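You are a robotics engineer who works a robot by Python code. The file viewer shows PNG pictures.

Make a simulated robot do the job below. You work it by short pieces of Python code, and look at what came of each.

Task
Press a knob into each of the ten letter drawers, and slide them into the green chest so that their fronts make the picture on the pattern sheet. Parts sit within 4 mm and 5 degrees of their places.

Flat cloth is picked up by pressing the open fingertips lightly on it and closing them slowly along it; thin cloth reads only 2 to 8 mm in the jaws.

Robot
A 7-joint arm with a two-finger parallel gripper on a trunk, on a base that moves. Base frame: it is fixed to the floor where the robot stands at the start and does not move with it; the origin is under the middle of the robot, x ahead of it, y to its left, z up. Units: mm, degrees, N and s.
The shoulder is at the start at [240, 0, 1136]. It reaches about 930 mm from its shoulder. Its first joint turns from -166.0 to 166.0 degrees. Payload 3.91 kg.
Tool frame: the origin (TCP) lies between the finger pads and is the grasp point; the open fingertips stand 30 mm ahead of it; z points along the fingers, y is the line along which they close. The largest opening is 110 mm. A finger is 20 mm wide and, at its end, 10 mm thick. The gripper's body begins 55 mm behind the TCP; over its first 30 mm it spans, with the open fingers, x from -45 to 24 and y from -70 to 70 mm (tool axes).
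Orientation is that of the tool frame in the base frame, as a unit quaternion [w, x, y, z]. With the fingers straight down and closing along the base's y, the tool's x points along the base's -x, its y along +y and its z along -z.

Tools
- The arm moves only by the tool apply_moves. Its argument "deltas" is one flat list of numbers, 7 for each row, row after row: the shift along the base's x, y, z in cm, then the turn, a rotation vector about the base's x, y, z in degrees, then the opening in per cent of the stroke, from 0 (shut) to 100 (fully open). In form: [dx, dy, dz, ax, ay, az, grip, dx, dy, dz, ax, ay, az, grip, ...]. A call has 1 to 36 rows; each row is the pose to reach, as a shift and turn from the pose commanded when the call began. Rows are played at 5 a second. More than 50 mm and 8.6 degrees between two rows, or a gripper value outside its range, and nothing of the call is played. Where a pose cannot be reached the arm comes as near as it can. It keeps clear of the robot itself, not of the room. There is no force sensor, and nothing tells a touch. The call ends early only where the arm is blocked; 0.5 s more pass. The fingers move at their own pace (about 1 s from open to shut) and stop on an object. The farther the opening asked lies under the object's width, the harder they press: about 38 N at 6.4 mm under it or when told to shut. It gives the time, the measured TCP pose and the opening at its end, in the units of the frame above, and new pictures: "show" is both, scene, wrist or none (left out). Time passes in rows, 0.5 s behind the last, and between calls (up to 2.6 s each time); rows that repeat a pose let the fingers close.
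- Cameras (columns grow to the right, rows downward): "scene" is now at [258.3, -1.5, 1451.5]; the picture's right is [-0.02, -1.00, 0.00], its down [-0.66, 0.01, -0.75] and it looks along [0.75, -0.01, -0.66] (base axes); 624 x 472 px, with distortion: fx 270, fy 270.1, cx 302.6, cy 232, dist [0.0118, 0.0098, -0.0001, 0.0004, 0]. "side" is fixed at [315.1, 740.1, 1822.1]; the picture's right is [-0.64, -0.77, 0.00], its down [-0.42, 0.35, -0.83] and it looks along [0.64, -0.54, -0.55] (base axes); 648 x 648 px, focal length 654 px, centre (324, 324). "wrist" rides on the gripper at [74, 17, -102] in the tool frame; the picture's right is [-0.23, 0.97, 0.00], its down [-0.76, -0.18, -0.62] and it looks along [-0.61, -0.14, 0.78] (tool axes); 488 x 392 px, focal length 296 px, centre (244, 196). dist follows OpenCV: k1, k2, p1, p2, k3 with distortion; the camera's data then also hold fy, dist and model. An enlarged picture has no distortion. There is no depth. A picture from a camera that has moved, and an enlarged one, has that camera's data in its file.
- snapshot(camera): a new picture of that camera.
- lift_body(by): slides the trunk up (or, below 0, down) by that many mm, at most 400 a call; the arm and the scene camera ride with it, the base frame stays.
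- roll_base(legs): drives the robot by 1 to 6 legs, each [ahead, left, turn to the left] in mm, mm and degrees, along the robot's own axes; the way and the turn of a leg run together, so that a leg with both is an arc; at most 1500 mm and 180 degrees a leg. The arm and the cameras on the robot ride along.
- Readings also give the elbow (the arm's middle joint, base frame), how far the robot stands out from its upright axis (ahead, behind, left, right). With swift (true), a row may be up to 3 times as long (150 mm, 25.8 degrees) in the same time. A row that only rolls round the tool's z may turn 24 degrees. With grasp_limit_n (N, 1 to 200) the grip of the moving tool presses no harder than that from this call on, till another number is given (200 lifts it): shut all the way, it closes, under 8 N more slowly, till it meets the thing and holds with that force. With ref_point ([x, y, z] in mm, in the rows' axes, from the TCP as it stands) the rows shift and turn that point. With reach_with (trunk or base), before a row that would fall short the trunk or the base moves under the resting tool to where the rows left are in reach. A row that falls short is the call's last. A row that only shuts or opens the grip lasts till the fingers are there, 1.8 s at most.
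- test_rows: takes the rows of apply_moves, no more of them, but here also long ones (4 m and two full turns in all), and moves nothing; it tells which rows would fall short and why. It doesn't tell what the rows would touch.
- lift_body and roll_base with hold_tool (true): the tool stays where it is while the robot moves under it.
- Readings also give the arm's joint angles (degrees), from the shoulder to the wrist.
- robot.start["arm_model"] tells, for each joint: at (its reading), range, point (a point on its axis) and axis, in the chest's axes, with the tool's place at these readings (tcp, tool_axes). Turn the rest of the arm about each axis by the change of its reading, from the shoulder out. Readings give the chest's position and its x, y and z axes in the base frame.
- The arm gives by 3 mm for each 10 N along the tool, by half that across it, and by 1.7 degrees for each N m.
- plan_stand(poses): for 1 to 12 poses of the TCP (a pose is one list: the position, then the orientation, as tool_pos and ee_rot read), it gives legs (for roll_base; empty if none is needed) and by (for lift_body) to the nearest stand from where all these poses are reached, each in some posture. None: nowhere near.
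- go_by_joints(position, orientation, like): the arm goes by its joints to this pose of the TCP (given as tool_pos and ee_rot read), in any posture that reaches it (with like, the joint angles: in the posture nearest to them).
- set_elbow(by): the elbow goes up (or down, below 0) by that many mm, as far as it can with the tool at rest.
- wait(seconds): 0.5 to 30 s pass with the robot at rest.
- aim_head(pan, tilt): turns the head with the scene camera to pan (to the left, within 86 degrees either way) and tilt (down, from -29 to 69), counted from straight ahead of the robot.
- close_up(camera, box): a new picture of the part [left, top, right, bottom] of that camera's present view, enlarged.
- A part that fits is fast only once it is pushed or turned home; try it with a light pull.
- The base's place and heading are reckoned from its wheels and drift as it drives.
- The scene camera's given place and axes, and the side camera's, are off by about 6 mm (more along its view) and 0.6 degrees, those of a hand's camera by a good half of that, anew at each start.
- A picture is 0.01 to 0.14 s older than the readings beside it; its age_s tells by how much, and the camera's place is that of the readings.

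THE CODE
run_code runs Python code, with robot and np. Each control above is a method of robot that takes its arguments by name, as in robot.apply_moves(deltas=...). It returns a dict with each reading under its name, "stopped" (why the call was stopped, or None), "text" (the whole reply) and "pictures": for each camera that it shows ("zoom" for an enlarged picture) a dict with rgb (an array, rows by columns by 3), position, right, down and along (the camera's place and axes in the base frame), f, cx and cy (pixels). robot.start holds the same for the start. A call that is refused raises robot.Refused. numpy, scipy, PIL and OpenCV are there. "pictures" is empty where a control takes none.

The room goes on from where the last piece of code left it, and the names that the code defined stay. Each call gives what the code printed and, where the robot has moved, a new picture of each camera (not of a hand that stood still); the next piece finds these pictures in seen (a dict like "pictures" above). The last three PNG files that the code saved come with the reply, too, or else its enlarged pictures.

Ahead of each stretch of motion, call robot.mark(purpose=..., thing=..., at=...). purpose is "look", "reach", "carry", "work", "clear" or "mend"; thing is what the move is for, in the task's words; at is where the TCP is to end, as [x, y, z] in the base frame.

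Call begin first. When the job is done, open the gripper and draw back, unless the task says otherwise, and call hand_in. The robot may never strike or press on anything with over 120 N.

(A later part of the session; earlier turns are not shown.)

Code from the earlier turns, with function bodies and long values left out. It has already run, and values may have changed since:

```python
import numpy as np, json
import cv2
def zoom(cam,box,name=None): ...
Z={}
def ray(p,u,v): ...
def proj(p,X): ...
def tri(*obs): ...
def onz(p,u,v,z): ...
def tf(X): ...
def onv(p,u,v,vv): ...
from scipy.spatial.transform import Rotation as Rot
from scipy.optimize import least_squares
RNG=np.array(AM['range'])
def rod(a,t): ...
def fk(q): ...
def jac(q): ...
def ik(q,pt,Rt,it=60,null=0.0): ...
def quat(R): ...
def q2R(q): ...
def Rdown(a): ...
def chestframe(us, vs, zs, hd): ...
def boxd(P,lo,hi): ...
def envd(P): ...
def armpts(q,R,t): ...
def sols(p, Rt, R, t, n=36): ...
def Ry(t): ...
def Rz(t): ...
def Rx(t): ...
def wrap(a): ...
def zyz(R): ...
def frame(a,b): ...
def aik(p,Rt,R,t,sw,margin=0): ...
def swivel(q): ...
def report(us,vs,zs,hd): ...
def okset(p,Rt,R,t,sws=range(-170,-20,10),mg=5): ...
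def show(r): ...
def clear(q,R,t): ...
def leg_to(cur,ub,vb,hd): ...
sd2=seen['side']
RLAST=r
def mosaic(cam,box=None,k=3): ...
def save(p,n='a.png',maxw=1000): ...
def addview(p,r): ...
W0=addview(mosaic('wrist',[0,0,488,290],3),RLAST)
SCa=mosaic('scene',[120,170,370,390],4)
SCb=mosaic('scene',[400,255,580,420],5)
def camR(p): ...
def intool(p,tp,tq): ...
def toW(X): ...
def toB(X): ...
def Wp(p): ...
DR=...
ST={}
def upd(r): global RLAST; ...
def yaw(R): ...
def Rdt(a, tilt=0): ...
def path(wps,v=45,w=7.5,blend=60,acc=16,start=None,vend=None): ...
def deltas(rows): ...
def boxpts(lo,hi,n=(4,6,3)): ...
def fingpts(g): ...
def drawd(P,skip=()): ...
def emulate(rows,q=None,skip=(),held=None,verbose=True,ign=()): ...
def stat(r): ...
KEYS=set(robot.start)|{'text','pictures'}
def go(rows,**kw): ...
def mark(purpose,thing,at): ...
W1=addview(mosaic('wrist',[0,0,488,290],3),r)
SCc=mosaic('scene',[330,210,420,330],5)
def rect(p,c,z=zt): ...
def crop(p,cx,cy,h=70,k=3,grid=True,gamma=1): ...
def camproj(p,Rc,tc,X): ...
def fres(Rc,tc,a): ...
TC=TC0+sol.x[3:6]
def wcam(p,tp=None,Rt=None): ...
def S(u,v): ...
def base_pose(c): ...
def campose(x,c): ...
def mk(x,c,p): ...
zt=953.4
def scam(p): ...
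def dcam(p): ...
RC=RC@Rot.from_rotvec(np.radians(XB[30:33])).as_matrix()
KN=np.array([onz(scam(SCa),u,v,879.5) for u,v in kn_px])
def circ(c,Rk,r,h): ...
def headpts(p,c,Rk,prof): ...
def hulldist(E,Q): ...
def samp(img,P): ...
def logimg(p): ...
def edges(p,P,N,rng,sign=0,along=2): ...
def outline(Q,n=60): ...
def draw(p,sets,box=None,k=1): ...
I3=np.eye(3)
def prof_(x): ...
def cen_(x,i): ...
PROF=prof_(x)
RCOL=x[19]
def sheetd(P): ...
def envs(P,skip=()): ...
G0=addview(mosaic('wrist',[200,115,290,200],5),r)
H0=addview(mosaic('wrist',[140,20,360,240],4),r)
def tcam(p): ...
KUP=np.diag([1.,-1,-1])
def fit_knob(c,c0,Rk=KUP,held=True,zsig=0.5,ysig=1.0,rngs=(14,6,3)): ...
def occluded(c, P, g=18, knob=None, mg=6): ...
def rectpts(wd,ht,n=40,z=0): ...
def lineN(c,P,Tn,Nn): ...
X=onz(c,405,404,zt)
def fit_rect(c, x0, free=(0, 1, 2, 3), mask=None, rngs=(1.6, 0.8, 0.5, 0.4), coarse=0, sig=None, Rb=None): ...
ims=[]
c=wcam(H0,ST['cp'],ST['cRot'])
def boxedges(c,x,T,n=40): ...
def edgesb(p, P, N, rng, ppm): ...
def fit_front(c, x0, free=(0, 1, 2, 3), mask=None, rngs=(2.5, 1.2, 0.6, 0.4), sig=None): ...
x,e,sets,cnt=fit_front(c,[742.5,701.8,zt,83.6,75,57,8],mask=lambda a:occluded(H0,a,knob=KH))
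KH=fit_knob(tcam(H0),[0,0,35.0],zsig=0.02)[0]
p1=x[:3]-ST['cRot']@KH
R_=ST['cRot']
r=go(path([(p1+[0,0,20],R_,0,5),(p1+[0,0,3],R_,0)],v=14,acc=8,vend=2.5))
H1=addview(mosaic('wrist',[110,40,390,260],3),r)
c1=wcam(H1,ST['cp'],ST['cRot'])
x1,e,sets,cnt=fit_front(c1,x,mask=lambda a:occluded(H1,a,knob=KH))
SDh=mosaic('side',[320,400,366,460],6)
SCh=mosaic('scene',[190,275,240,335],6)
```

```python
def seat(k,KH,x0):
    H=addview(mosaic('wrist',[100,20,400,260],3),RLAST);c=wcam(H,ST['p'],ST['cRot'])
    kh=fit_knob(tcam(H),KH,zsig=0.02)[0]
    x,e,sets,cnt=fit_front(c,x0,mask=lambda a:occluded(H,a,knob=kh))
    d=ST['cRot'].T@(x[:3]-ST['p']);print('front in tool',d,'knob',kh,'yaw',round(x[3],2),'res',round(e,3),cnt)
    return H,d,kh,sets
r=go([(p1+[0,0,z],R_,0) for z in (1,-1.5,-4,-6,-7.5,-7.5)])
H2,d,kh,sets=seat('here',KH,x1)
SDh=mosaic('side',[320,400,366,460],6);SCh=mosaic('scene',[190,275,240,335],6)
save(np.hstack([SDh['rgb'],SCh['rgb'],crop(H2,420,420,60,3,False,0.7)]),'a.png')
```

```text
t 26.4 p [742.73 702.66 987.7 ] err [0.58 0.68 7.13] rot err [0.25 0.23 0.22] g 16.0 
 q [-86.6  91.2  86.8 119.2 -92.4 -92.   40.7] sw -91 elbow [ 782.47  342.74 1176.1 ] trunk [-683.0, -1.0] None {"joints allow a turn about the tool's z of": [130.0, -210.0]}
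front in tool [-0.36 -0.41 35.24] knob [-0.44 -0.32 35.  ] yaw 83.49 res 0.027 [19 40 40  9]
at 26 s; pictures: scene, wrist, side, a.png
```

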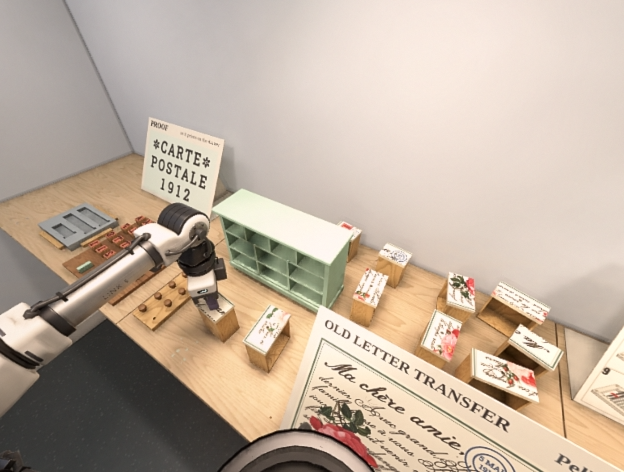

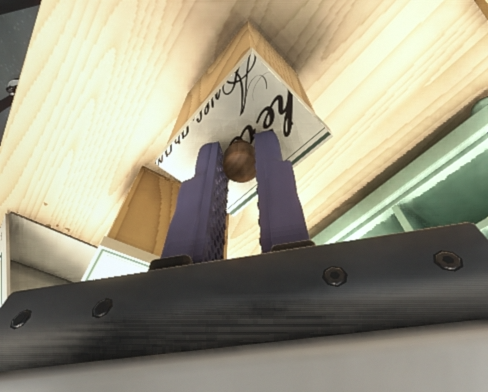

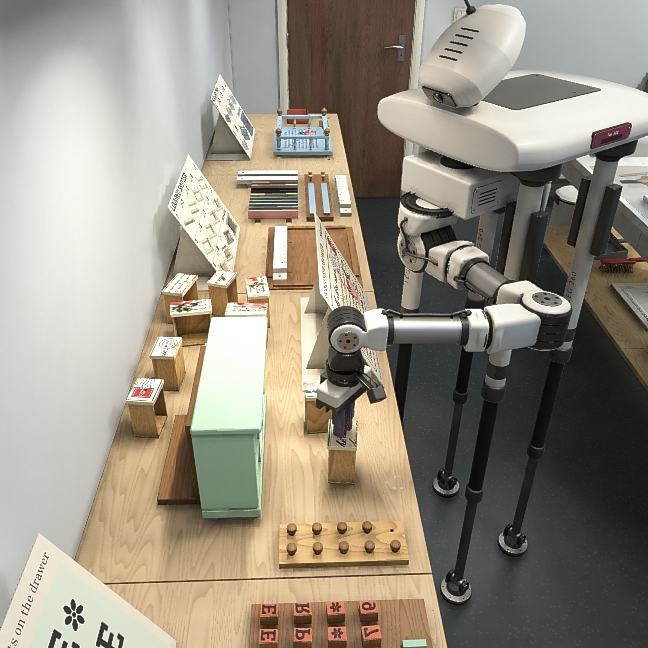

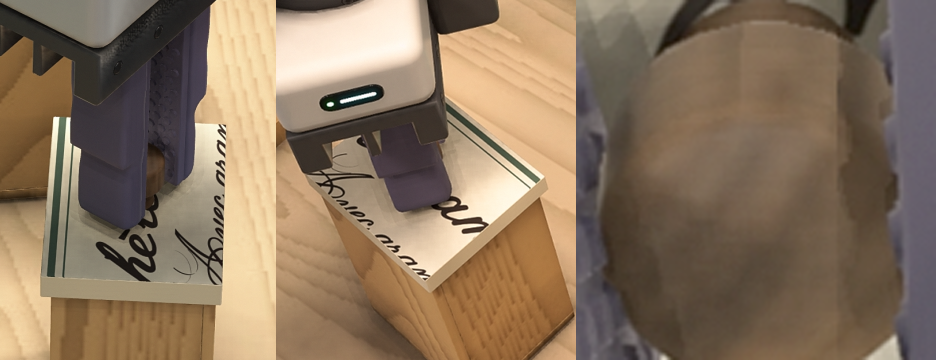

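```python
mark('work',"try the knob in the 'hère am' drawer with a light pull",p1+[0,0,3])
r=go([(p1+[0,0,z],R_,0) for z in (-3,1,3)])
H3,d,kh,sets=seat('here',KH,x1+[0,0,3,0,0,0,0])
```

```text
t 27.3 p [741.92 702.58 990.8 ] err [-0.23  0.6  -0.27] rot err [-0.08  0.08  0.22] g 16.0 
 q [-86.6  91.4  86.3 119.1 -93.1 -92.5  40.7] sw -91 elbow [ 783.46  344.8  1177.8 ] trunk [-683.0, -1.0] None {"joints allow a turn about the tool's z of": [130.0, -210.0]}
front in tool [-0.27 -0.39 34.71] knob [-0.81 -0.38 35.  ] yaw 83.77 res 0.028 [19 40 40 10]
at 27 s; pictures: scene, wrist, side, 164_zoom.png, 165_zoom.png, 166_zoom.png
```

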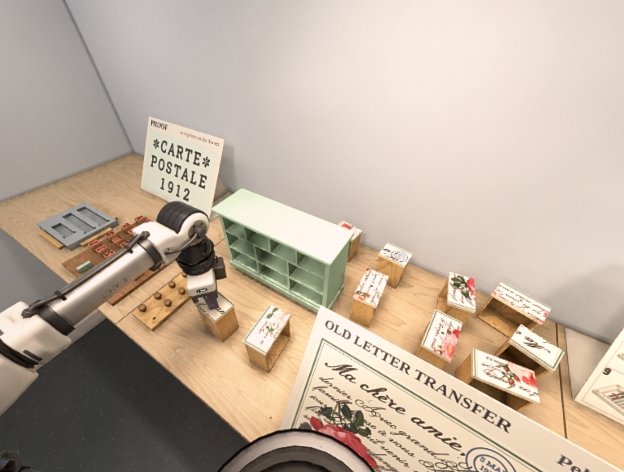

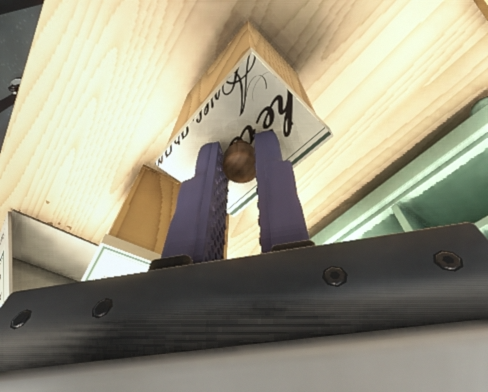

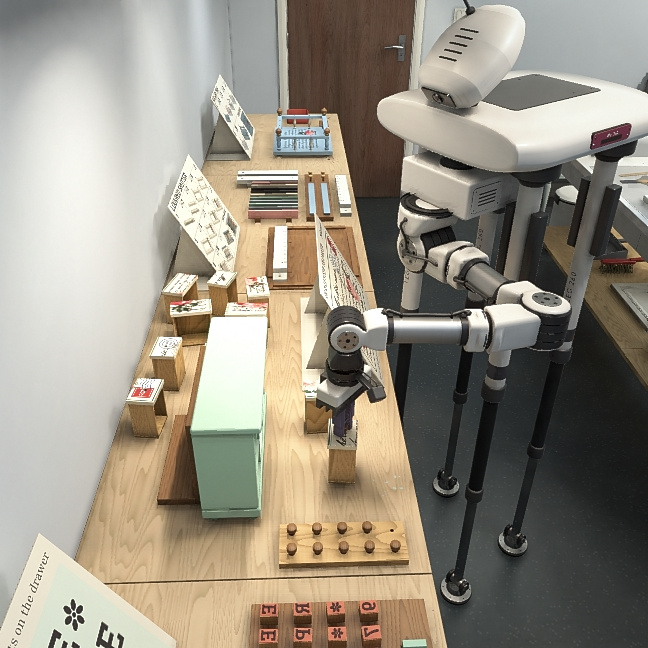

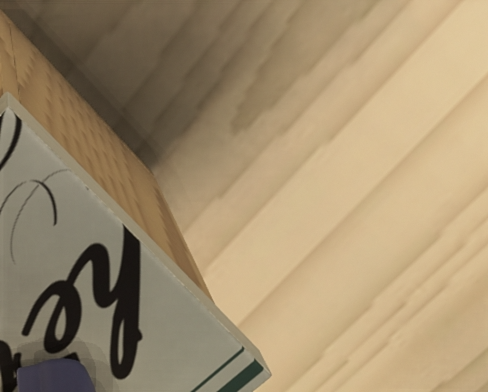

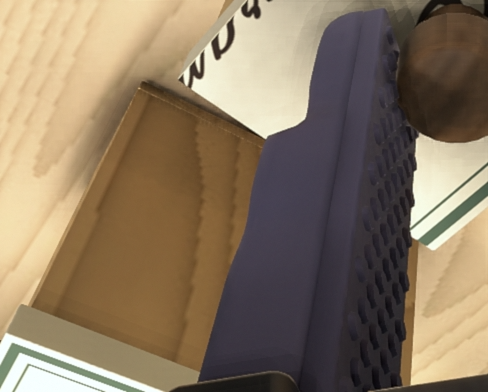

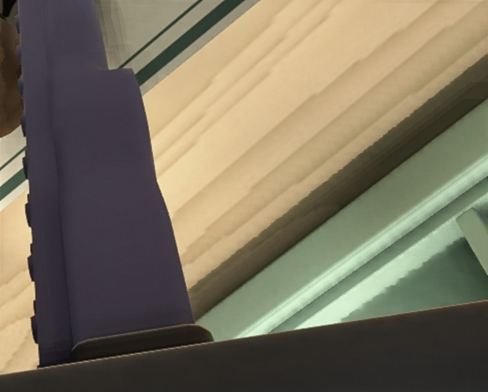

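```python
np.set_printoptions(precision=1,suppress=True,linewidth=160)
ZG=897.4   # grasp height on the tray
KPTS=boxpts([-9,-9,17],[9,9,44],(2,2,2))
PLAN=[('ecris',4,-130,-130),('pend',8,-130,0),('25c',3,-130,-90),('ie',7,-130,-90),('temps',2,-130,-90),('fam',6,-130,-90),('fleurs',1,-130,-90),('Ma',0,-135,-90),('roses',5,-135,-90)]
def Rmix(A,B,t): return Rot.from_rotvec(Rot.from_matrix(B@A.T).as_rotvec()*t).as_matrix()@A
def via_out(kp,Rk,dp,Rd,g):
    # waypoints from a knob on the tray to the hover over a drawer
    if dp[1]<800: return [(np.r_[kp[:2],1040],Rk,g,70),(np.r_[dp[:2],1045],Rd,g,40),(dp,Rd,g)]
    a=np.r_[kp[0]-(10 if kp[1]>740 else 0),kp[1]-(10 if kp[1]>740 else 0),1165];b=np.r_[dp[:2],1165 if dp[0]<1100 else 1090]
    w=[(a,Rk,g,110 if kp[1]<740 else 60)]
    if dp[0]>=1100: 
        m=np.array([1010,max(880,dp[1]-110),1172]);w.append((m,Rmix(Rk,Rd,0.75),g,140))
    return w+[(b,Rd,g,50),(dp,Rd,g)]
def via_back(dp,Rd,kp,Rk,g):
    w=via_out(kp,Rk,dp,Rd,g)[:-1][::-1];return w+[(kp,Rk,g)]
q=ST['q'].copy();cur=(p1,R_,34)
for k,i,ya,yd in PLAN:
    kp=np.r_[KN[i,:2],ZG];Rk=Rdt(ya);dp=DR[k][0]+[0,0,35+28];Rd=Rdt(yd)
    rows=path(via_back(cur[0],cur[1],kp,Rk,34),start=cur);qs,w1=emulate(rows,q,verbose=False,ign=[('fing','table'),('fing','drawers')]);q=qs[-1]
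    rows2=path(via_out(kp,Rk,dp,Rd,15),start=(kp,Rk,15));rows2+=[(dp-[0,0,28],Rd,15)];qs2,w2=emulate(rows2,q,verbose=False,held=KPTS,ign=[('fing','table'),('fing','drawers'),('held','table'),('held','drawers')]);q=qs2[-1]
    print(k,len(rows),len(rows2),'sw',round(swivel(qs[-1])),round(swivel(q)),q,{a:b for a,b in w1.items() if b[0]<35},{a:b for a,b in w2.items() if b[0]<35})
    cur=(dp-[0,0,28],Rd,34)
save(crop(H3,420,420,60,2,False,0.7),'a.png')
```

```text
ecris 12 15 sw -92 -88 [-80.7  93.7  86.4 137.6 -95.1 -89.6  16.4] {('arm', 'self'): (29, 4)} {('hand', 'sheet'): (31, 13), ('arm', 'self'): (24, 7)}
pend 13 29 sw -92 -63 [ -30.9  113.8  102.8  112.1 -108.5  -70.1 -131.7] {('hand', 'sheet'): (31, 0), ('arm', 'self'): (31, 5)} {('hand', 'chest'): (27, 26), ('arm', 'self'): (4, 15)}
25c 29 24 sw -98 -89 [-18.   92.4  89.4  62.7 -91.9 -91.6 -11.3] {('hand', 'chest'): (27, 0), ('arm', 'self'): (34, 5)} {('hand', 'chest'): (23, 23), ('hand', 'wall'): (13, 19)}
ie 23 25 sw -98 -83 [-12.9  96.2  93.4  80.2 -96.7 -87.7 -33.5] {('hand', 'chest'): (30, 0), ('hand', 'wall'): (13, 0)} {('hand', 'wall'): (33, 24)}
temps 26 26 sw -97 -68 [ -13.1  111.    98.6  118.9 -104.9  -72.9  -68.5] {('hand', 'wall'): (33, 3)} {}
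fam 25 27 sw -96 -76 [   0.7  101.8   98.5   88.  -102.3  -82.1  -53.5] {} {}
fleurs 27 29 sw -96 -63 [   4.   114.2  101.7  115.9 -107.9  -69.7  -80.8] {} {}
Ma 28 30 sw -95 -68 [  16.   107.5  103.4   92.3 -107.4  -76.5  -70.7] {('hand', 'chest'): (29, 27)} {('hand', 'chest'): (30, 0), ('hand', 'louvre'): (32, 27)}
roses 29 29 sw -95 -78 [  20.7   98.6   98.7   67.2 -101.4  -85.4  -53.4] {('hand', 'chest'): (2, 28), ('hand', 'louvre'): (32, 0)} {('hand', 'chest'): (6, 0), ('hand', 'wall'): (27, 28)}
at 27 s; pictures: a.png
```

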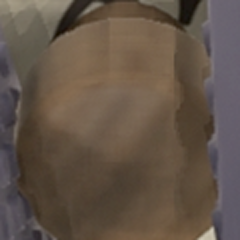

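```python
NAME={'here':"'hère am' drawer",'ecris':"'chez votre' drawer",'pend':"'à vous Penda' drawer",'25c':"'25c' stamp drawer",'ie':"'5 MAI' drawer",'temps':"'le temps reste' drawer",'fam':"'famille' drawer",'fleurs':"'fleurs' drawer",'Ma':"'Ma c' drawer",'roses':"'ou les roses' drawer"}
CUR={'home':p1.copy(),'k':'here'};OFFS=np.array([0.3,0.9,-0.3])
IGN=[('fing','table'),('fing','drawers'),('held','table'),('held','drawers')]
def check(rows,lim=8,**kw):
    qs,w=emulate(rows,verbose=False,**kw);bad={a:b for a,b in w.items() if b[0]<lim and a!=('arm','self')}
    print(' plan',len(rows),'rows, end sw',round(swivel(qs[-1])),{a:b[0] for a,b in w.items() if b[0]<30})
    assert not bad and len(rows)<=36,bad
    t=robot.test_rows(deltas=deltas(rows))['text'];assert 'every row is in reach' in t,t
def level(R): return Rdown(yaw(R))
def knob_now(H,c0,**kw):
    logimg(H);L=level(ST['cRot']);c=wcam(H,np.zeros(3),L.T@ST['cRot']);return fit_knob(c,c0,**kw)
def fetch(i,ya,tilt=0,pre=(-3,0)):
    h,R=CUR['home'],ST['cRot'];Rk=Rdt(ya,tilt);kp=KN[i]+[0,0,5+0.18*tilt]-30*Rk[:,2]-OFFS
    mark('clear','let go of the knob in the '+NAME[CUR['k']],h)
    go([(h+[0,0,z],R,0) for z in pre]+[(h,R,34)],show='none') if False else None
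    rows0=[(h+[0,0,z],R,0) for z in pre]+[(h,R,34)]
    robot.apply_moves(deltas=deltas(rows0));ST['cp'],ST['cg']=h.copy(),34
    rows=path(via_back(h,R,kp,Rk,34),vend=9);check(rows,ign=IGN)
    mark('reach','next knob on the tray',kp);r=go(rows)
    H=addview(mosaic('wrist',[195,110,290,200],4),r);L=level(Rk);want=L.T@(KN[i]-kp-OFFS)
    x,e,sets=knob_now(H,want,held=False,zsig=0.3,ysig=3,rngs=(24,10,4));print(' knob vs wanted',x-want,'res',round(e,2))
    CUR.update(i=i,kp=kp,dk=L@np.r_[(x-want)[:2],0],KH=np.r_[want[:2],x[2]],img=draw(H,sets));assert e<0.8 and np.linalg.norm(x-want)<4
def carry(k,yd,tilt=0):
    Rk=ST['cRot'];kp=ST['cp']+CUR['dk'];Rd=Rdt(yd,tilt);dp=DR[k][0]+[0,0,30]-level(Rd)@CUR['KH']
    mark('reach','next knob on the tray',kp)
    r=robot.apply_moves(deltas=deltas([(kp,Rk,24),(kp,Rk,0)]));ST['cp'],ST['cg']=kp,0;upd(r);print(' grip',r['grip_width']);assert 14<r['grip_width']<19
    rows=path(via_out(kp,Rk,dp,Rd,0),vend=12);check([(p,R,15) for p,R,g in rows],ign=IGN,held=KPTS)
    mark('carry','knob to the '+NAME[k],dp);r=go(rows);CUR['k']=k
    aim()
def aim():
    k=CUR['k'];H=addview(mosaic('wrist',[100,0,400,250],3),RLAST);L=level(ST['cRot'])
    kh,e1,s1=knob_now(H,CUR['KH'],zsig=0.02);kt=ST['cRot'].T@L@kh;c=wcam(H,ST['cp'],ST['cRot'])
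    x,e,sets,cnt=fit_front(c,[*DR[k][0],DR[k][1],DR[k][2],57,8.3],mask=lambda a:occluded(H,a,knob=kt),rngs=(4,2.5,1.2,0.6,0.4),sig=[9,9,1,3,1,1,1])
    home=x[:3]-L@kh;print(' knob in hand',kh,round(e1,2),'front',x[:4],'res',round(e,3),cnt,'shift',(home-ST['cp']))
    hole=proj(c,circ(x[:3],I3,3.4,0)[::6]);CUR.update(home=home,x=x,KH=kh,ok=(e<0.08 and e1<0.8 and cnt.min()>3),img2=draw(H,sets+s1+[(hole,(0,0,255))]))
def press():
    h,R,k=CUR['home'],ST['cRot'],CUR['k'];assert CUR['ok']
    mark('work','press the knob into the '+NAME[k],h)
    r=go([(h+[0,0,z],R,0) for z in (24,16,11,7.5,4.5,1.5,-1.5,-4.5,-7.5)])
    H=addview(mosaic('wrist',[100,0,400,260],3),r);L=level(R);kh,e1,s1=knob_now(H,CUR['KH'],zsig=0.02)
    c=wcam(H,h,R);x,e,sets,cnt=fit_front(c,CUR['x'],mask=lambda a:occluded(H,a,knob=R.T@L@kh),rngs=(4,2.5,1.2,0.6,0.4))
    d=L.T@(x[:3]-h);print(' SEAT front',d,'knob',kh,'yaw',round(x[3],1),'res',round(e,3),cnt)
    CUR['img3']=draw(H,sets);CUR['seated']=abs(d[2]-kh[2])<1.3 and np.linalg.norm(d[:2]-kh[:2])<1.0
    DR[k][0]=np.r_[CUR['x'][:2],DR[k][0][2]];DR[k][1]=x[3];print(' seated',CUR['seated'])
def tile(ims,h=420):
    save(np.hstack([cv2.resize(i,(int(i.shape[1]*h/i.shape[0]),h),interpolation=cv2.INTER_AREA) for i in ims]),'a.png',1400)
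DR['here'][0][:2]=[742.6,702.0];CUR['home']=p1-[0,0,0.5]
fetch(4,-130,pre=(0,));tile([CUR['img']],300)
```

```text
plan 13 rows, end sw -92 {('arm', 'self'): 29}
t 31.2 p [540.4 624.1 896.1] err [ 0.6 -0.3 -1.6] rot err [-0.1  0.1  0.2] g 36.9 
 q [-84.8  83.7  92.8  81.8 -84.2 -86.4  75.9] sw -92 elbow [ 778.8  356.1 1129.4] trunk [-683.0, -1.0] None {"joints allow a turn about the tool's z of": [90.0, -250.0]}
 knob vs wanted [ 0.1 -0.7 -0.6] res 0.21
at 31 s; pictures: scene, wrist, side, a.png
```

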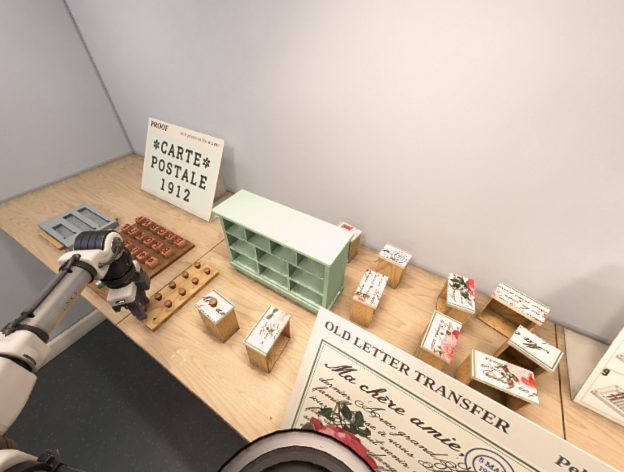

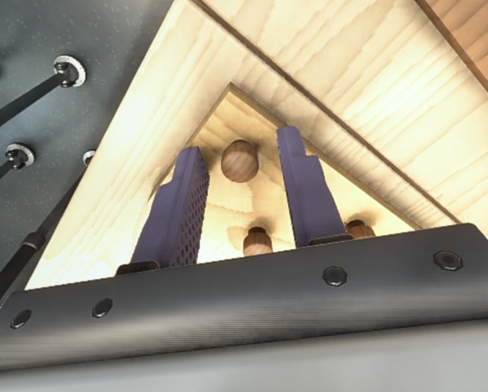

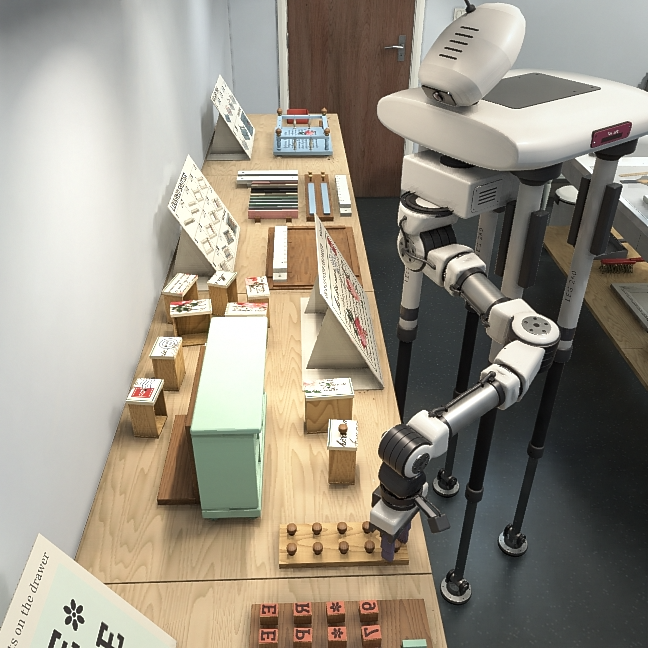

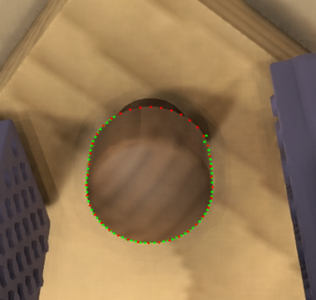

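```python
carry('ecris',-130);tile([CUR['img2']],600)
```

```text
grip 16.0
 plan 15 rows, end sw -88 {('arm', 'self'): 24}
t 35.9 p [ 882.8  723.4 1016.3] err [ 0.6  0.7 -1.5] rot err [-0.1 -0.1  0.1] g 16.1 
 q [-80.4  95.   82.1 137.1 -99.2 -91.6  16.1] sw -88 elbow [ 767.7  380.  1205.7] trunk [-683.0, -1.0] None {"joints allow a turn about the tool's z of": [150.0, -190.0]}
 knob in hand [ 0.1 -0.4 34.4] 0.43 front [881.6 721.9 953.3   3.5] res 0.023 [13 39 20 40] shift [ -1.   -0.4 -30.1]
at 36 s; pictures: scene, wrist, side, a.png
```

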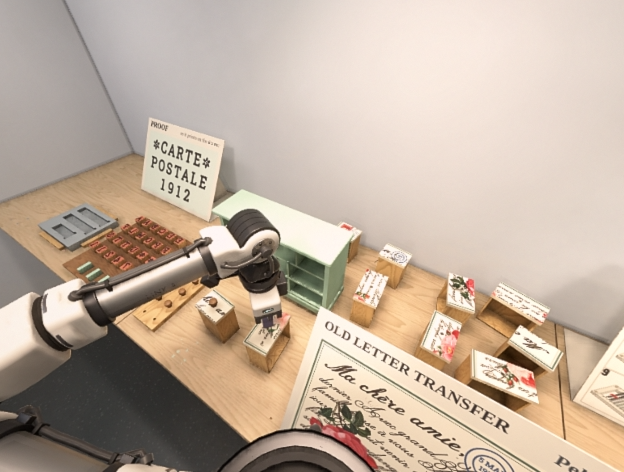

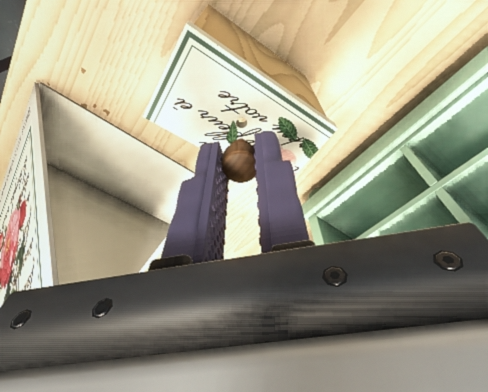

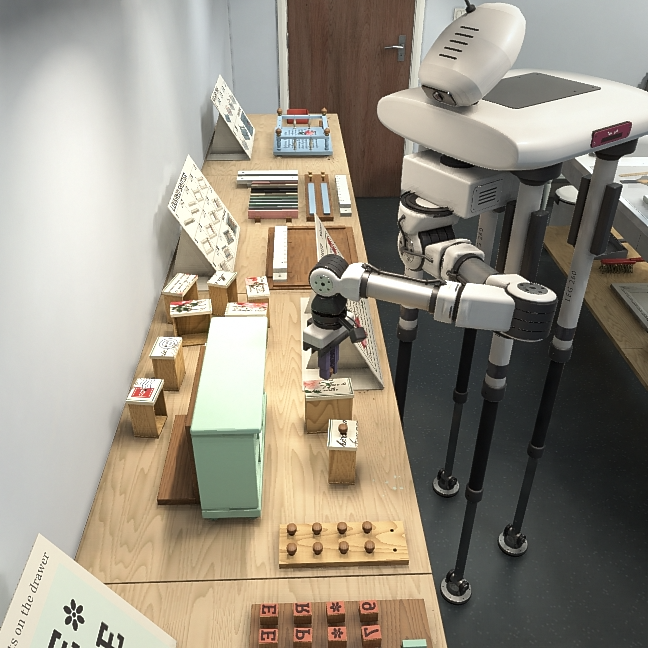

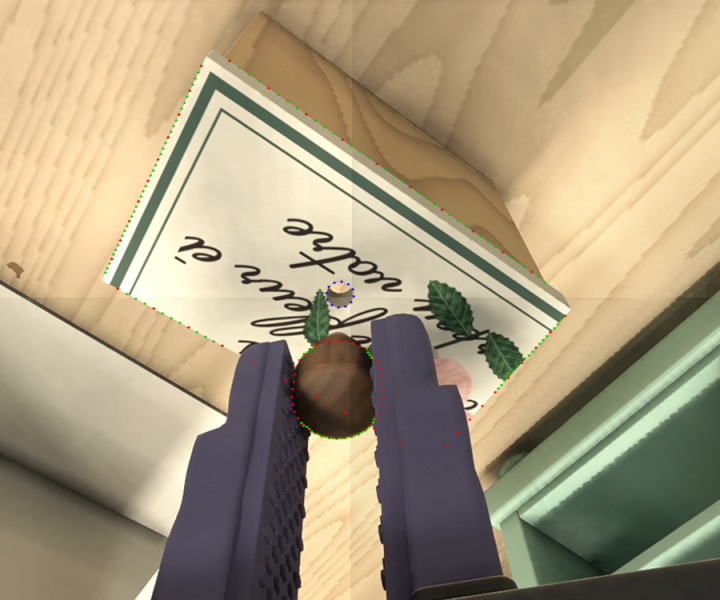

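```python
press();assert CUR['seated']
fetch(8,-130);tile([CUR['img3'],CUR['img']],400)
```

```text
t 38.0 p [881.3 723.8 987.3] err [0.  1.5 7.1] rot err [ 0.4  0.1 -0. ] g 16.2 
 q [-80.6  93.2  87.5 137.7 -94.  -89.1  16.3] sw -88 elbow [ 769.1  377.6 1190.7] trunk [-683.0, -1.0] None {"joints allow a turn about the tool's z of": [150.0, -190.0]}
 SEAT front [ 0.4 -0.6 34. ] knob [-0.1 -0.4 34.4] yaw 3.5 res 0.028 [10 40 19 40]
 seated True
 plan 15 rows, end sw -91 {}
t 42.5 p [582.1 670.  896.2] err [-0.4  1.  -1.5] rot err [ 0.2  0.1 -0. ] g 36.9 
 q [-83.2  83.8  93.7  89.5 -83.8 -86.2  66.7] sw -92 elbow [ 775.8  362.  1128.1] trunk [-683.0, -1.0] None {"joints allow a turn about the tool's z of": [100.0, -240.0]}
 knob vs wanted [ 0.2 -0.1 -0.3] res 0.25
at 43 s; pictures: scene, wrist, side, a.png
```

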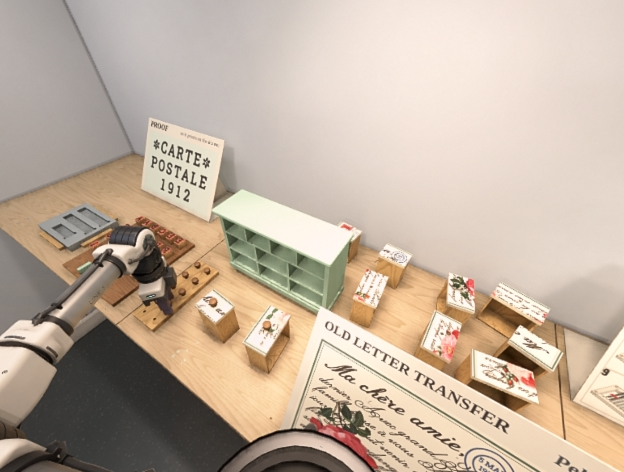

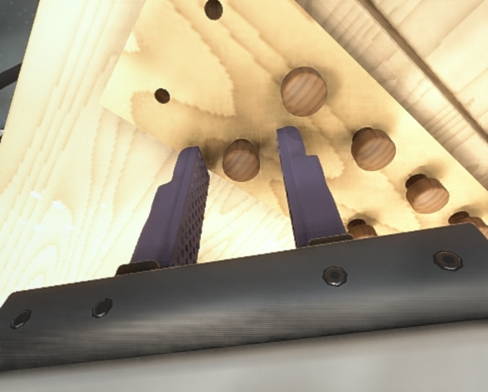

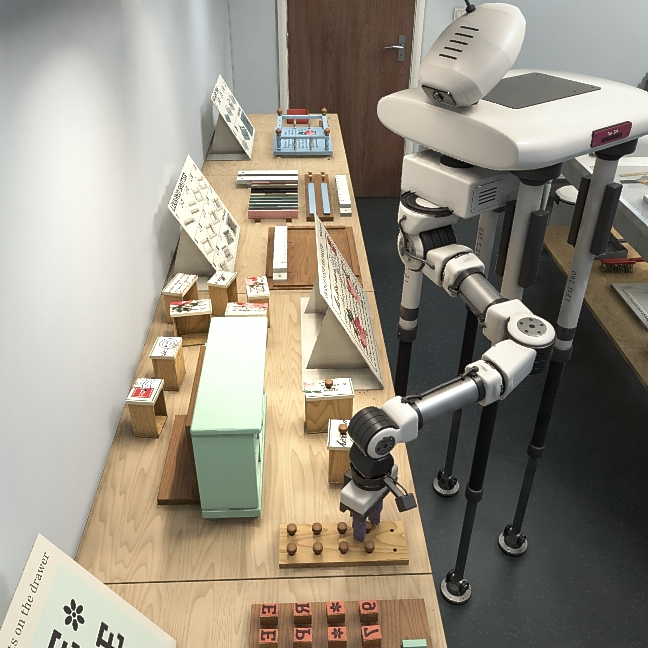

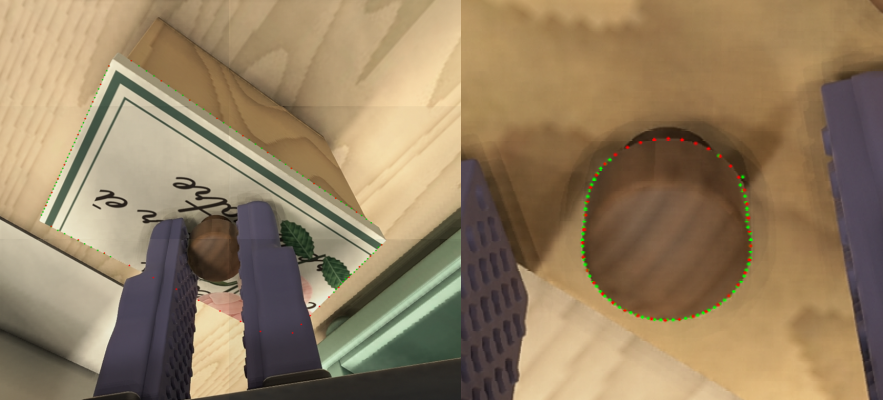

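```python
carry('pend',-5);tile([CUR['img2']],500)
```

```text
grip 16.0
 plan 28 rows, end sw -63 {('hand', 'chest'): 22, ('arm', 'self'): 7}
t 49.8 p [1030.1  946.7 1018.3] err [-0.4  0.8  0.2] rot err [ 0.1 -0.2  0.2] g 16.0 
 q [ -33.2  103.4   91.   111.5 -102.3  -84.1 -129.3] sw -78 elbow [ 806.5  667.  1251.8] trunk [-683.0, -1.0] None {"joints allow a turn about the tool's z of": [300.0, -50.0]}
 knob in hand [-1.  -0.5 34.7] 0.58 front [1030.   945.9  953.2    2.7] res 0.027 [40  4 28 29] shift [  0.5  -0.6 -30.2]
at 50 s; pictures: scene, wrist, side, a.png
```

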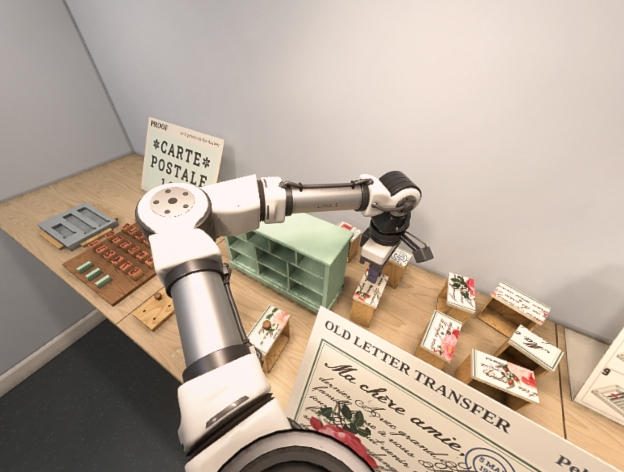

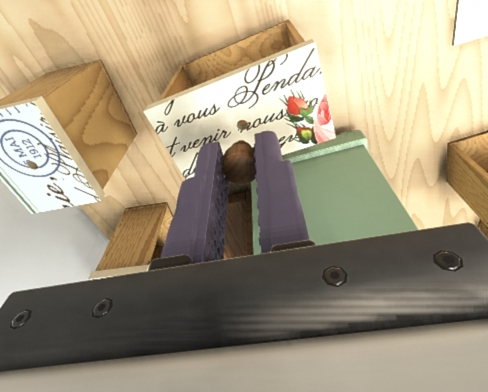

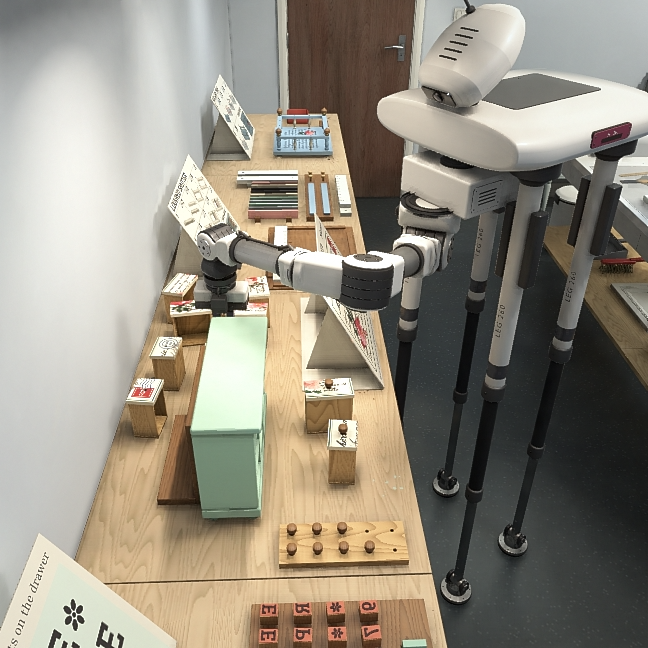

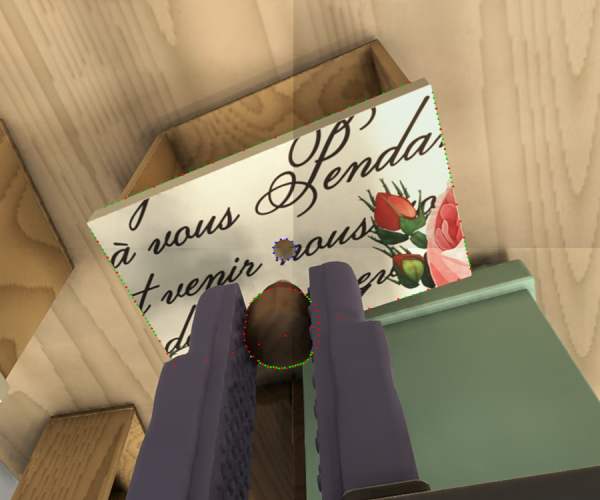

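```python
np.set_printoptions(precision=2,suppress=True,linewidth=160)
def knob_top(H,c0):
    # in-hand place from the lit near rim and collar only
    logimg(H);L=level(ST['cRot']);c=wcam(H,np.zeros(3),L.T@ST['cRot']);k=c['f']/1480;x=np.array(c0,float)
    for rng in (10,5,3):
        Q=headpts(c,x,KUP,PROF);Qn=headpts(c,x,KUP,[(RCOL,0),(RCOL,1.5)]);P,N=outline(Q,120)
        ok=(hulldist(P,Qn)>2*k)&(np.abs(N[:,0])<0.85);E,g=edges(c,P[ok],N[ok],rng*k+1,sign=1);E=E[g>0.25]
        P,N=outline(Qn,80);ok=hulldist(P,Q)>4*k;E2,g=edges(c,P[ok],N[ok],rng*k+1,sign=1);E2=E2[g>0.25]
        f=lambda y:np.r_[hulldist(E,headpts(c,np.r_[y,x[2]],KUP,PROF))/k,0.5*hulldist(E2,headpts(c,np.r_[y,x[2]],KUP,[(RCOL,0),(RCOL,1.5)]))/k,(y[1]+0.4)/0.2]
        x[:2]=least_squares(f,x[:2],loss='cauchy').x
    return x,len(E),len(E2),[(E,(0,255,0)),(E2,(0,255,255)),(outline(headpts(c,x,KUP,PROF),40)[0],(255,0,0))]
Hk=addview(mosaic('wrist',[205,125,275,195],6),RLAST);x,n1,n2,sets=knob_top(Hk,[0,-0.4,34.7]);print(x,n1,n2,knob_now(Hk,[0,-0.4,34.7],zsig=0.02)[:2])
im=dict(Hk);im['rgb']=(255*(Hk['rgb']/255.)**0.6).astype(np.uint8);save(draw(im,sets,k=1.5),'a.png')
def ikw(q,pt,Rt,Wt,it=30):
    q=np.array(q,float)
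    for k in range(it):
        p,R,J,ps=jac(q);e=np.r_[pt-p,300*Rot.from_matrix(Rt@R.T).as_rotvec()]
        n=np.linalg.norm(e)
        if n<0.05:break
        q=q+np.degrees(Wt*(J.T@np.linalg.solve((J*Wt)@J.T+4*np.eye(6),e*min(1,30/n))))
    return q
kp8=np.r_[KN[8,:2],897.7];dpp=ST['cp']
MOVES=[([10.9,120.4,75.4,109.8,-123.3,-91.9,-125.3],path([([1200,900,1185],Rdt(-62),85),([1030,930,1185],Rdt(-75),65)],blend=120,start=(np.array([1385.4,806.5,1178.9]),Rdt(-56.7),100)),[-33,107.6,69.2,103.9,-113,-104.8,-59]),
([-33,107.6,69.2,103.9,-113,-104.8,-59],path([([720,740,1170],Rdt(-112),45),([581,622,1030],Rdt(-130),34,50),([581,622,945],Rdt(-130),34)],blend=150,start=(np.array([1030,930,1185.]),Rdt(-75),65)),[-89.4,88.1,90.4,93.3,-87.9,-89.9,69.4]),
([-83.2,83.8,93.7,89.5,-83.8,-86.2,66.7],path(via_out(kp8,Rdt(-130),dpp,Rdt(-5),0),vend=12,start=(kp8,Rdt(-130),0)),[-33.2,103.4,91.,111.5,-102.3,-84.1,-129.3])]
for Wt in ([1]*7,[1,1,1,1,1,1,3],[1,1,1,1,1,1,30],[1,1,1,1,4,4,4],[1,.3,1,1,1,1,1],[1,1,.3,1,1,1,1]):
    out=[]
    for q0,rows,q1 in MOVES:
        q=np.array(q0,float);sw=[]
        for p,R,g in rows: q=ikw(q,ST['cR'].T@(p-ST['ct']),ST['cR'].T@R,np.array(Wt,float))
        out.append((round(swivel(q)),round(swivel(np.array(q1)))))
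    print(Wt,out)
```

```text
[-1.04 -0.51 34.7 ] 19 23 (array([-1.05, -0.57, 34.7 ]), np.float64(0.3982006596881008))
[1, 1, 1, 1, 1, 1, 1] [(-94, -88), (-111, -91), (-52, -78)]
[1, 1, 1, 1, 1, 1, 3] [(-85, -88), (-103, -91), (-75, -78)]
[1, 1, 1, 1, 1, 1, 30] [(-79, -88), (-99, -91), (-83, -78)]
[1, 1, 1, 1, 4, 4, 4] [(-91, -88), (-112, -91), (-68, -78)]
[1, 0.3, 1, 1, 1, 1, 1] [(-84, -88), (-94, -91), (-77, -78)]
[1, 1, 0.3, 1, 1, 1, 1] [(-90, -88), (-115, -91), (-54, -78)]
at 50 s; pictures: a.png
```

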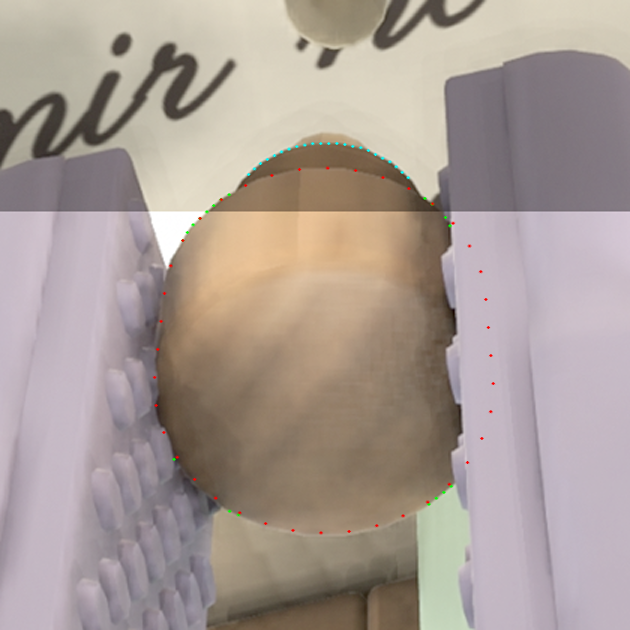

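```python
np.set_printoptions(precision=1,suppress=True,linewidth=160)
WT=np.array([1,.33,1,1,1,1,1.])
def ik(q,pt,Rt,it=40):
    q=np.array(q,float)
    for k in range(it):
        p,R,J,ps=jac(q);e=np.r_[pt-p,300*Rot.from_matrix(Rt@R.T).as_rotvec()];n=np.linalg.norm(e)
        if n<0.05:break
        e2=e*min(1,30/n);W_=WT.copy()
        for _ in range(3):
            dq=np.degrees(W_*(J.T@np.linalg.solve((J*W_)@J.T+4*np.eye(6),e2)))
            bad=((q+dq<RNG[:,0])|(q+dq>RNG[:,1]))&(W_>0)
            if not bad.any():break
            W_[bad]=0
        q=np.clip(q+dq,RNG[:,0],RNG[:,1])
    return q,n
RUNS=[]
def go(rows,**kw):
    q0=ST['q'].copy();r=robot.apply_moves(deltas=deltas(rows),**kw);ST['cp'],ST['cRot'],ST['cg']=rows[-1][0].copy(),rows[-1][1].copy(),rows[-1][2];stat(r);RUNS.append((q0,rows,ST['q'].copy(),ST['cR'],ST['ct']))
    assert r['stopped'] is None,r['text']
    return r
def stat(r):
    upd(r);x={k:v for k,v in r.items() if k not in KEYS and 'joints allow' not in k}
    print('t',r['t'],'p',ST['p'],'err',ST['p']-ST['cp'],np.degrees(Rot.from_matrix(ST['R']@ST['cRot'].T).as_rotvec()),'g',r['grip_width'],'q',np.round(ST['q']).astype(int),'sw',round(swivel(ST['q'])),'elbow z',round(r['elbow'][2]),'trunk',r['trunk travel left (down, up)'][1],r['stopped'] or '',x or '')
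CUR['ok']=True
press();assert CUR['seated']
fetch(3,-130);tile([CUR['img3'],CUR['img']],400)
```

```text
t 51.8 p [1031.1  945.8  986.7] err [0.1 0.5 6.3] [ 0.4 -0.   0.1] g 16.0 q [ -33  101   95  112  -99  -81 -130] sw -78 elbow z 1237 trunk -1.0  
 SEAT front [-0.2 -0.1 33.8] knob [-1.  -0.5 34.7] yaw 2.4 res 0.063 [40  7 27 38]
 seated True
 plan 29 rows, end sw -94 {('hand', 'chest'): 22}
t 59.1 p [541.  669.6 898.3] err [ 0.5 -0.   0.6] [ 0.1 -0.1 -0.1] g 37.1 q [-79  84  92  79 -85 -87  73] sw -92 elbow z 1123 trunk -1.0  
 knob vs wanted [ 0.9 -0.7 -0.4] res 0.25
at 59 s; pictures: scene, wrist, side, a.png
```

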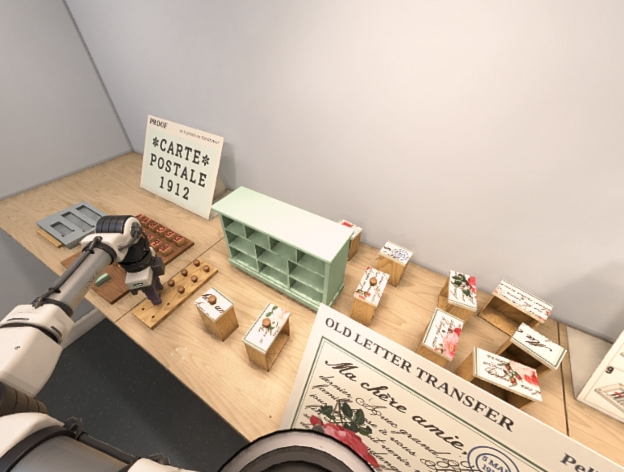

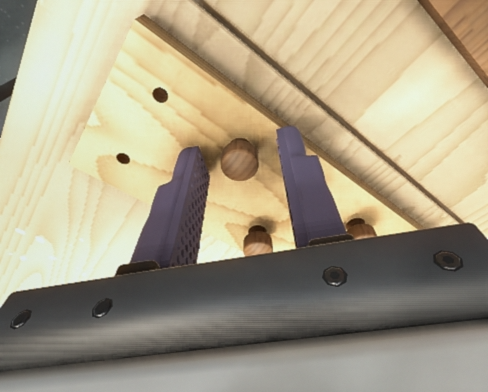

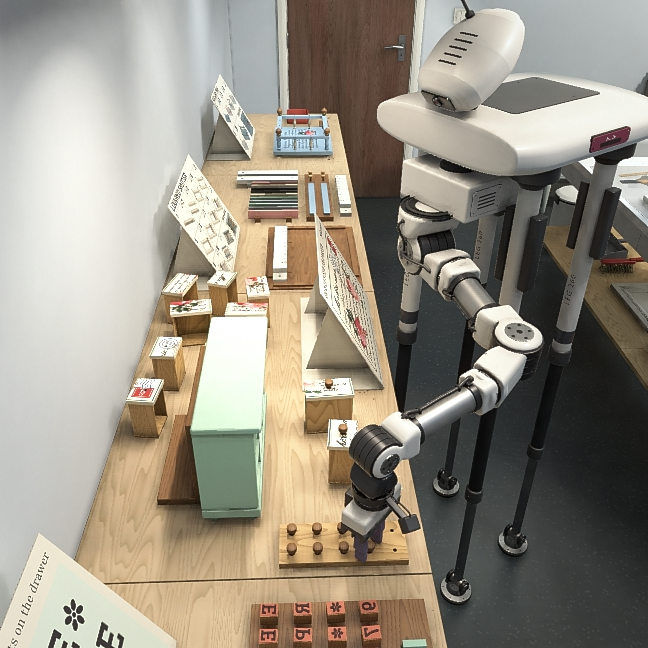

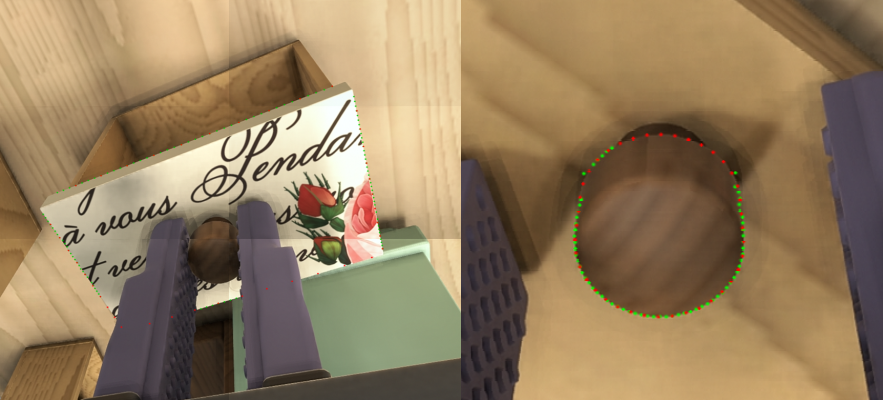

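```python
carry('25c',-90);tile([CUR['img2']],500)
```

```text
grip 16.6
 plan 24 rows, end sw -91 {('hand', 'wall'): 13}
t 65.8 p [ 888.9 1104.  1018. ] err [-0.3 -0.8  0. ] [-0.   0.2  0.1] g 16.5 q [ -17  100   96   62 -101  -90  -10] sw -80 elbow z 1219 trunk 8.0  
 knob in hand [-1.  -0.5 33.2] 0.36 front [ 889.5 1104.9  952.4  -97.8] res 0.018 [40  0 36 29] shift [ -0.2  -1.  -32.3]
at 66 s; pictures: scene, wrist, side, a.png
```

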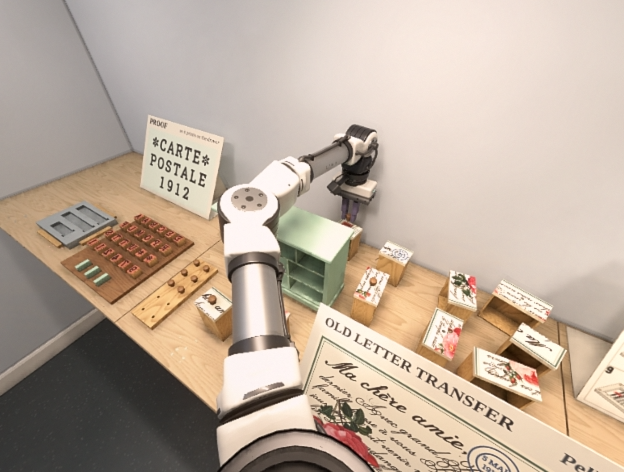

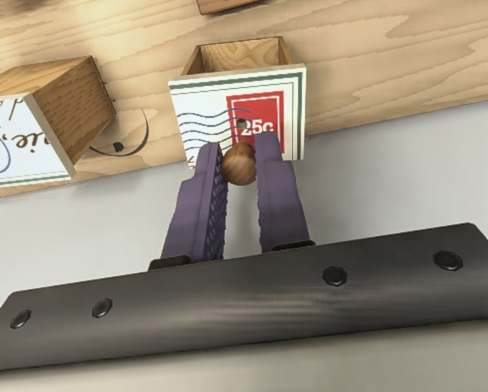

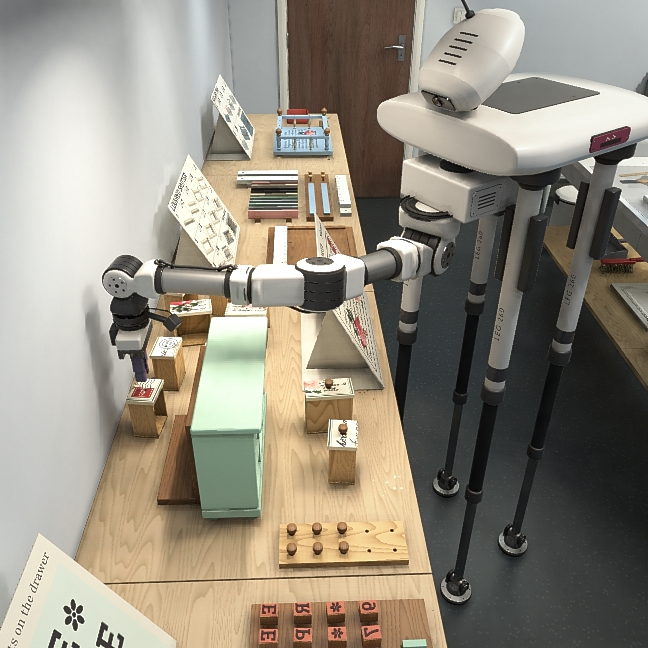

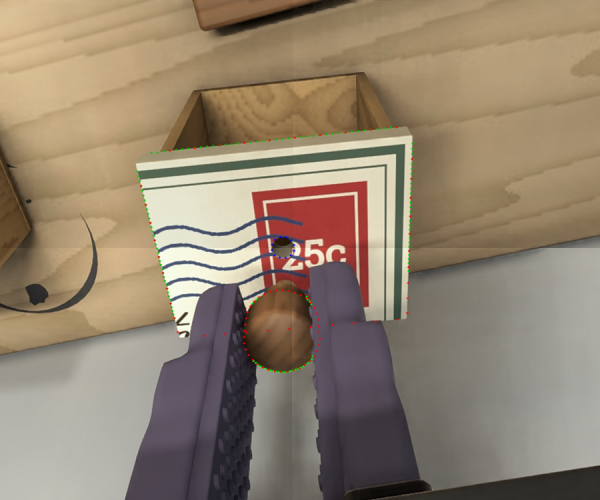

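```python
Hk2=addview(mosaic('wrist',[205,125,275,195],5.5),RLAST)
SDh=mosaic('side',[120,350,170,410],6)
g=lambda p:(255*(p['rgb']/255.)**0.7).astype(np.uint8)
tile([g(Hk),g(Hk2),g(SDh)],480)
```

```text
at 66 s; pictures: a.png
```

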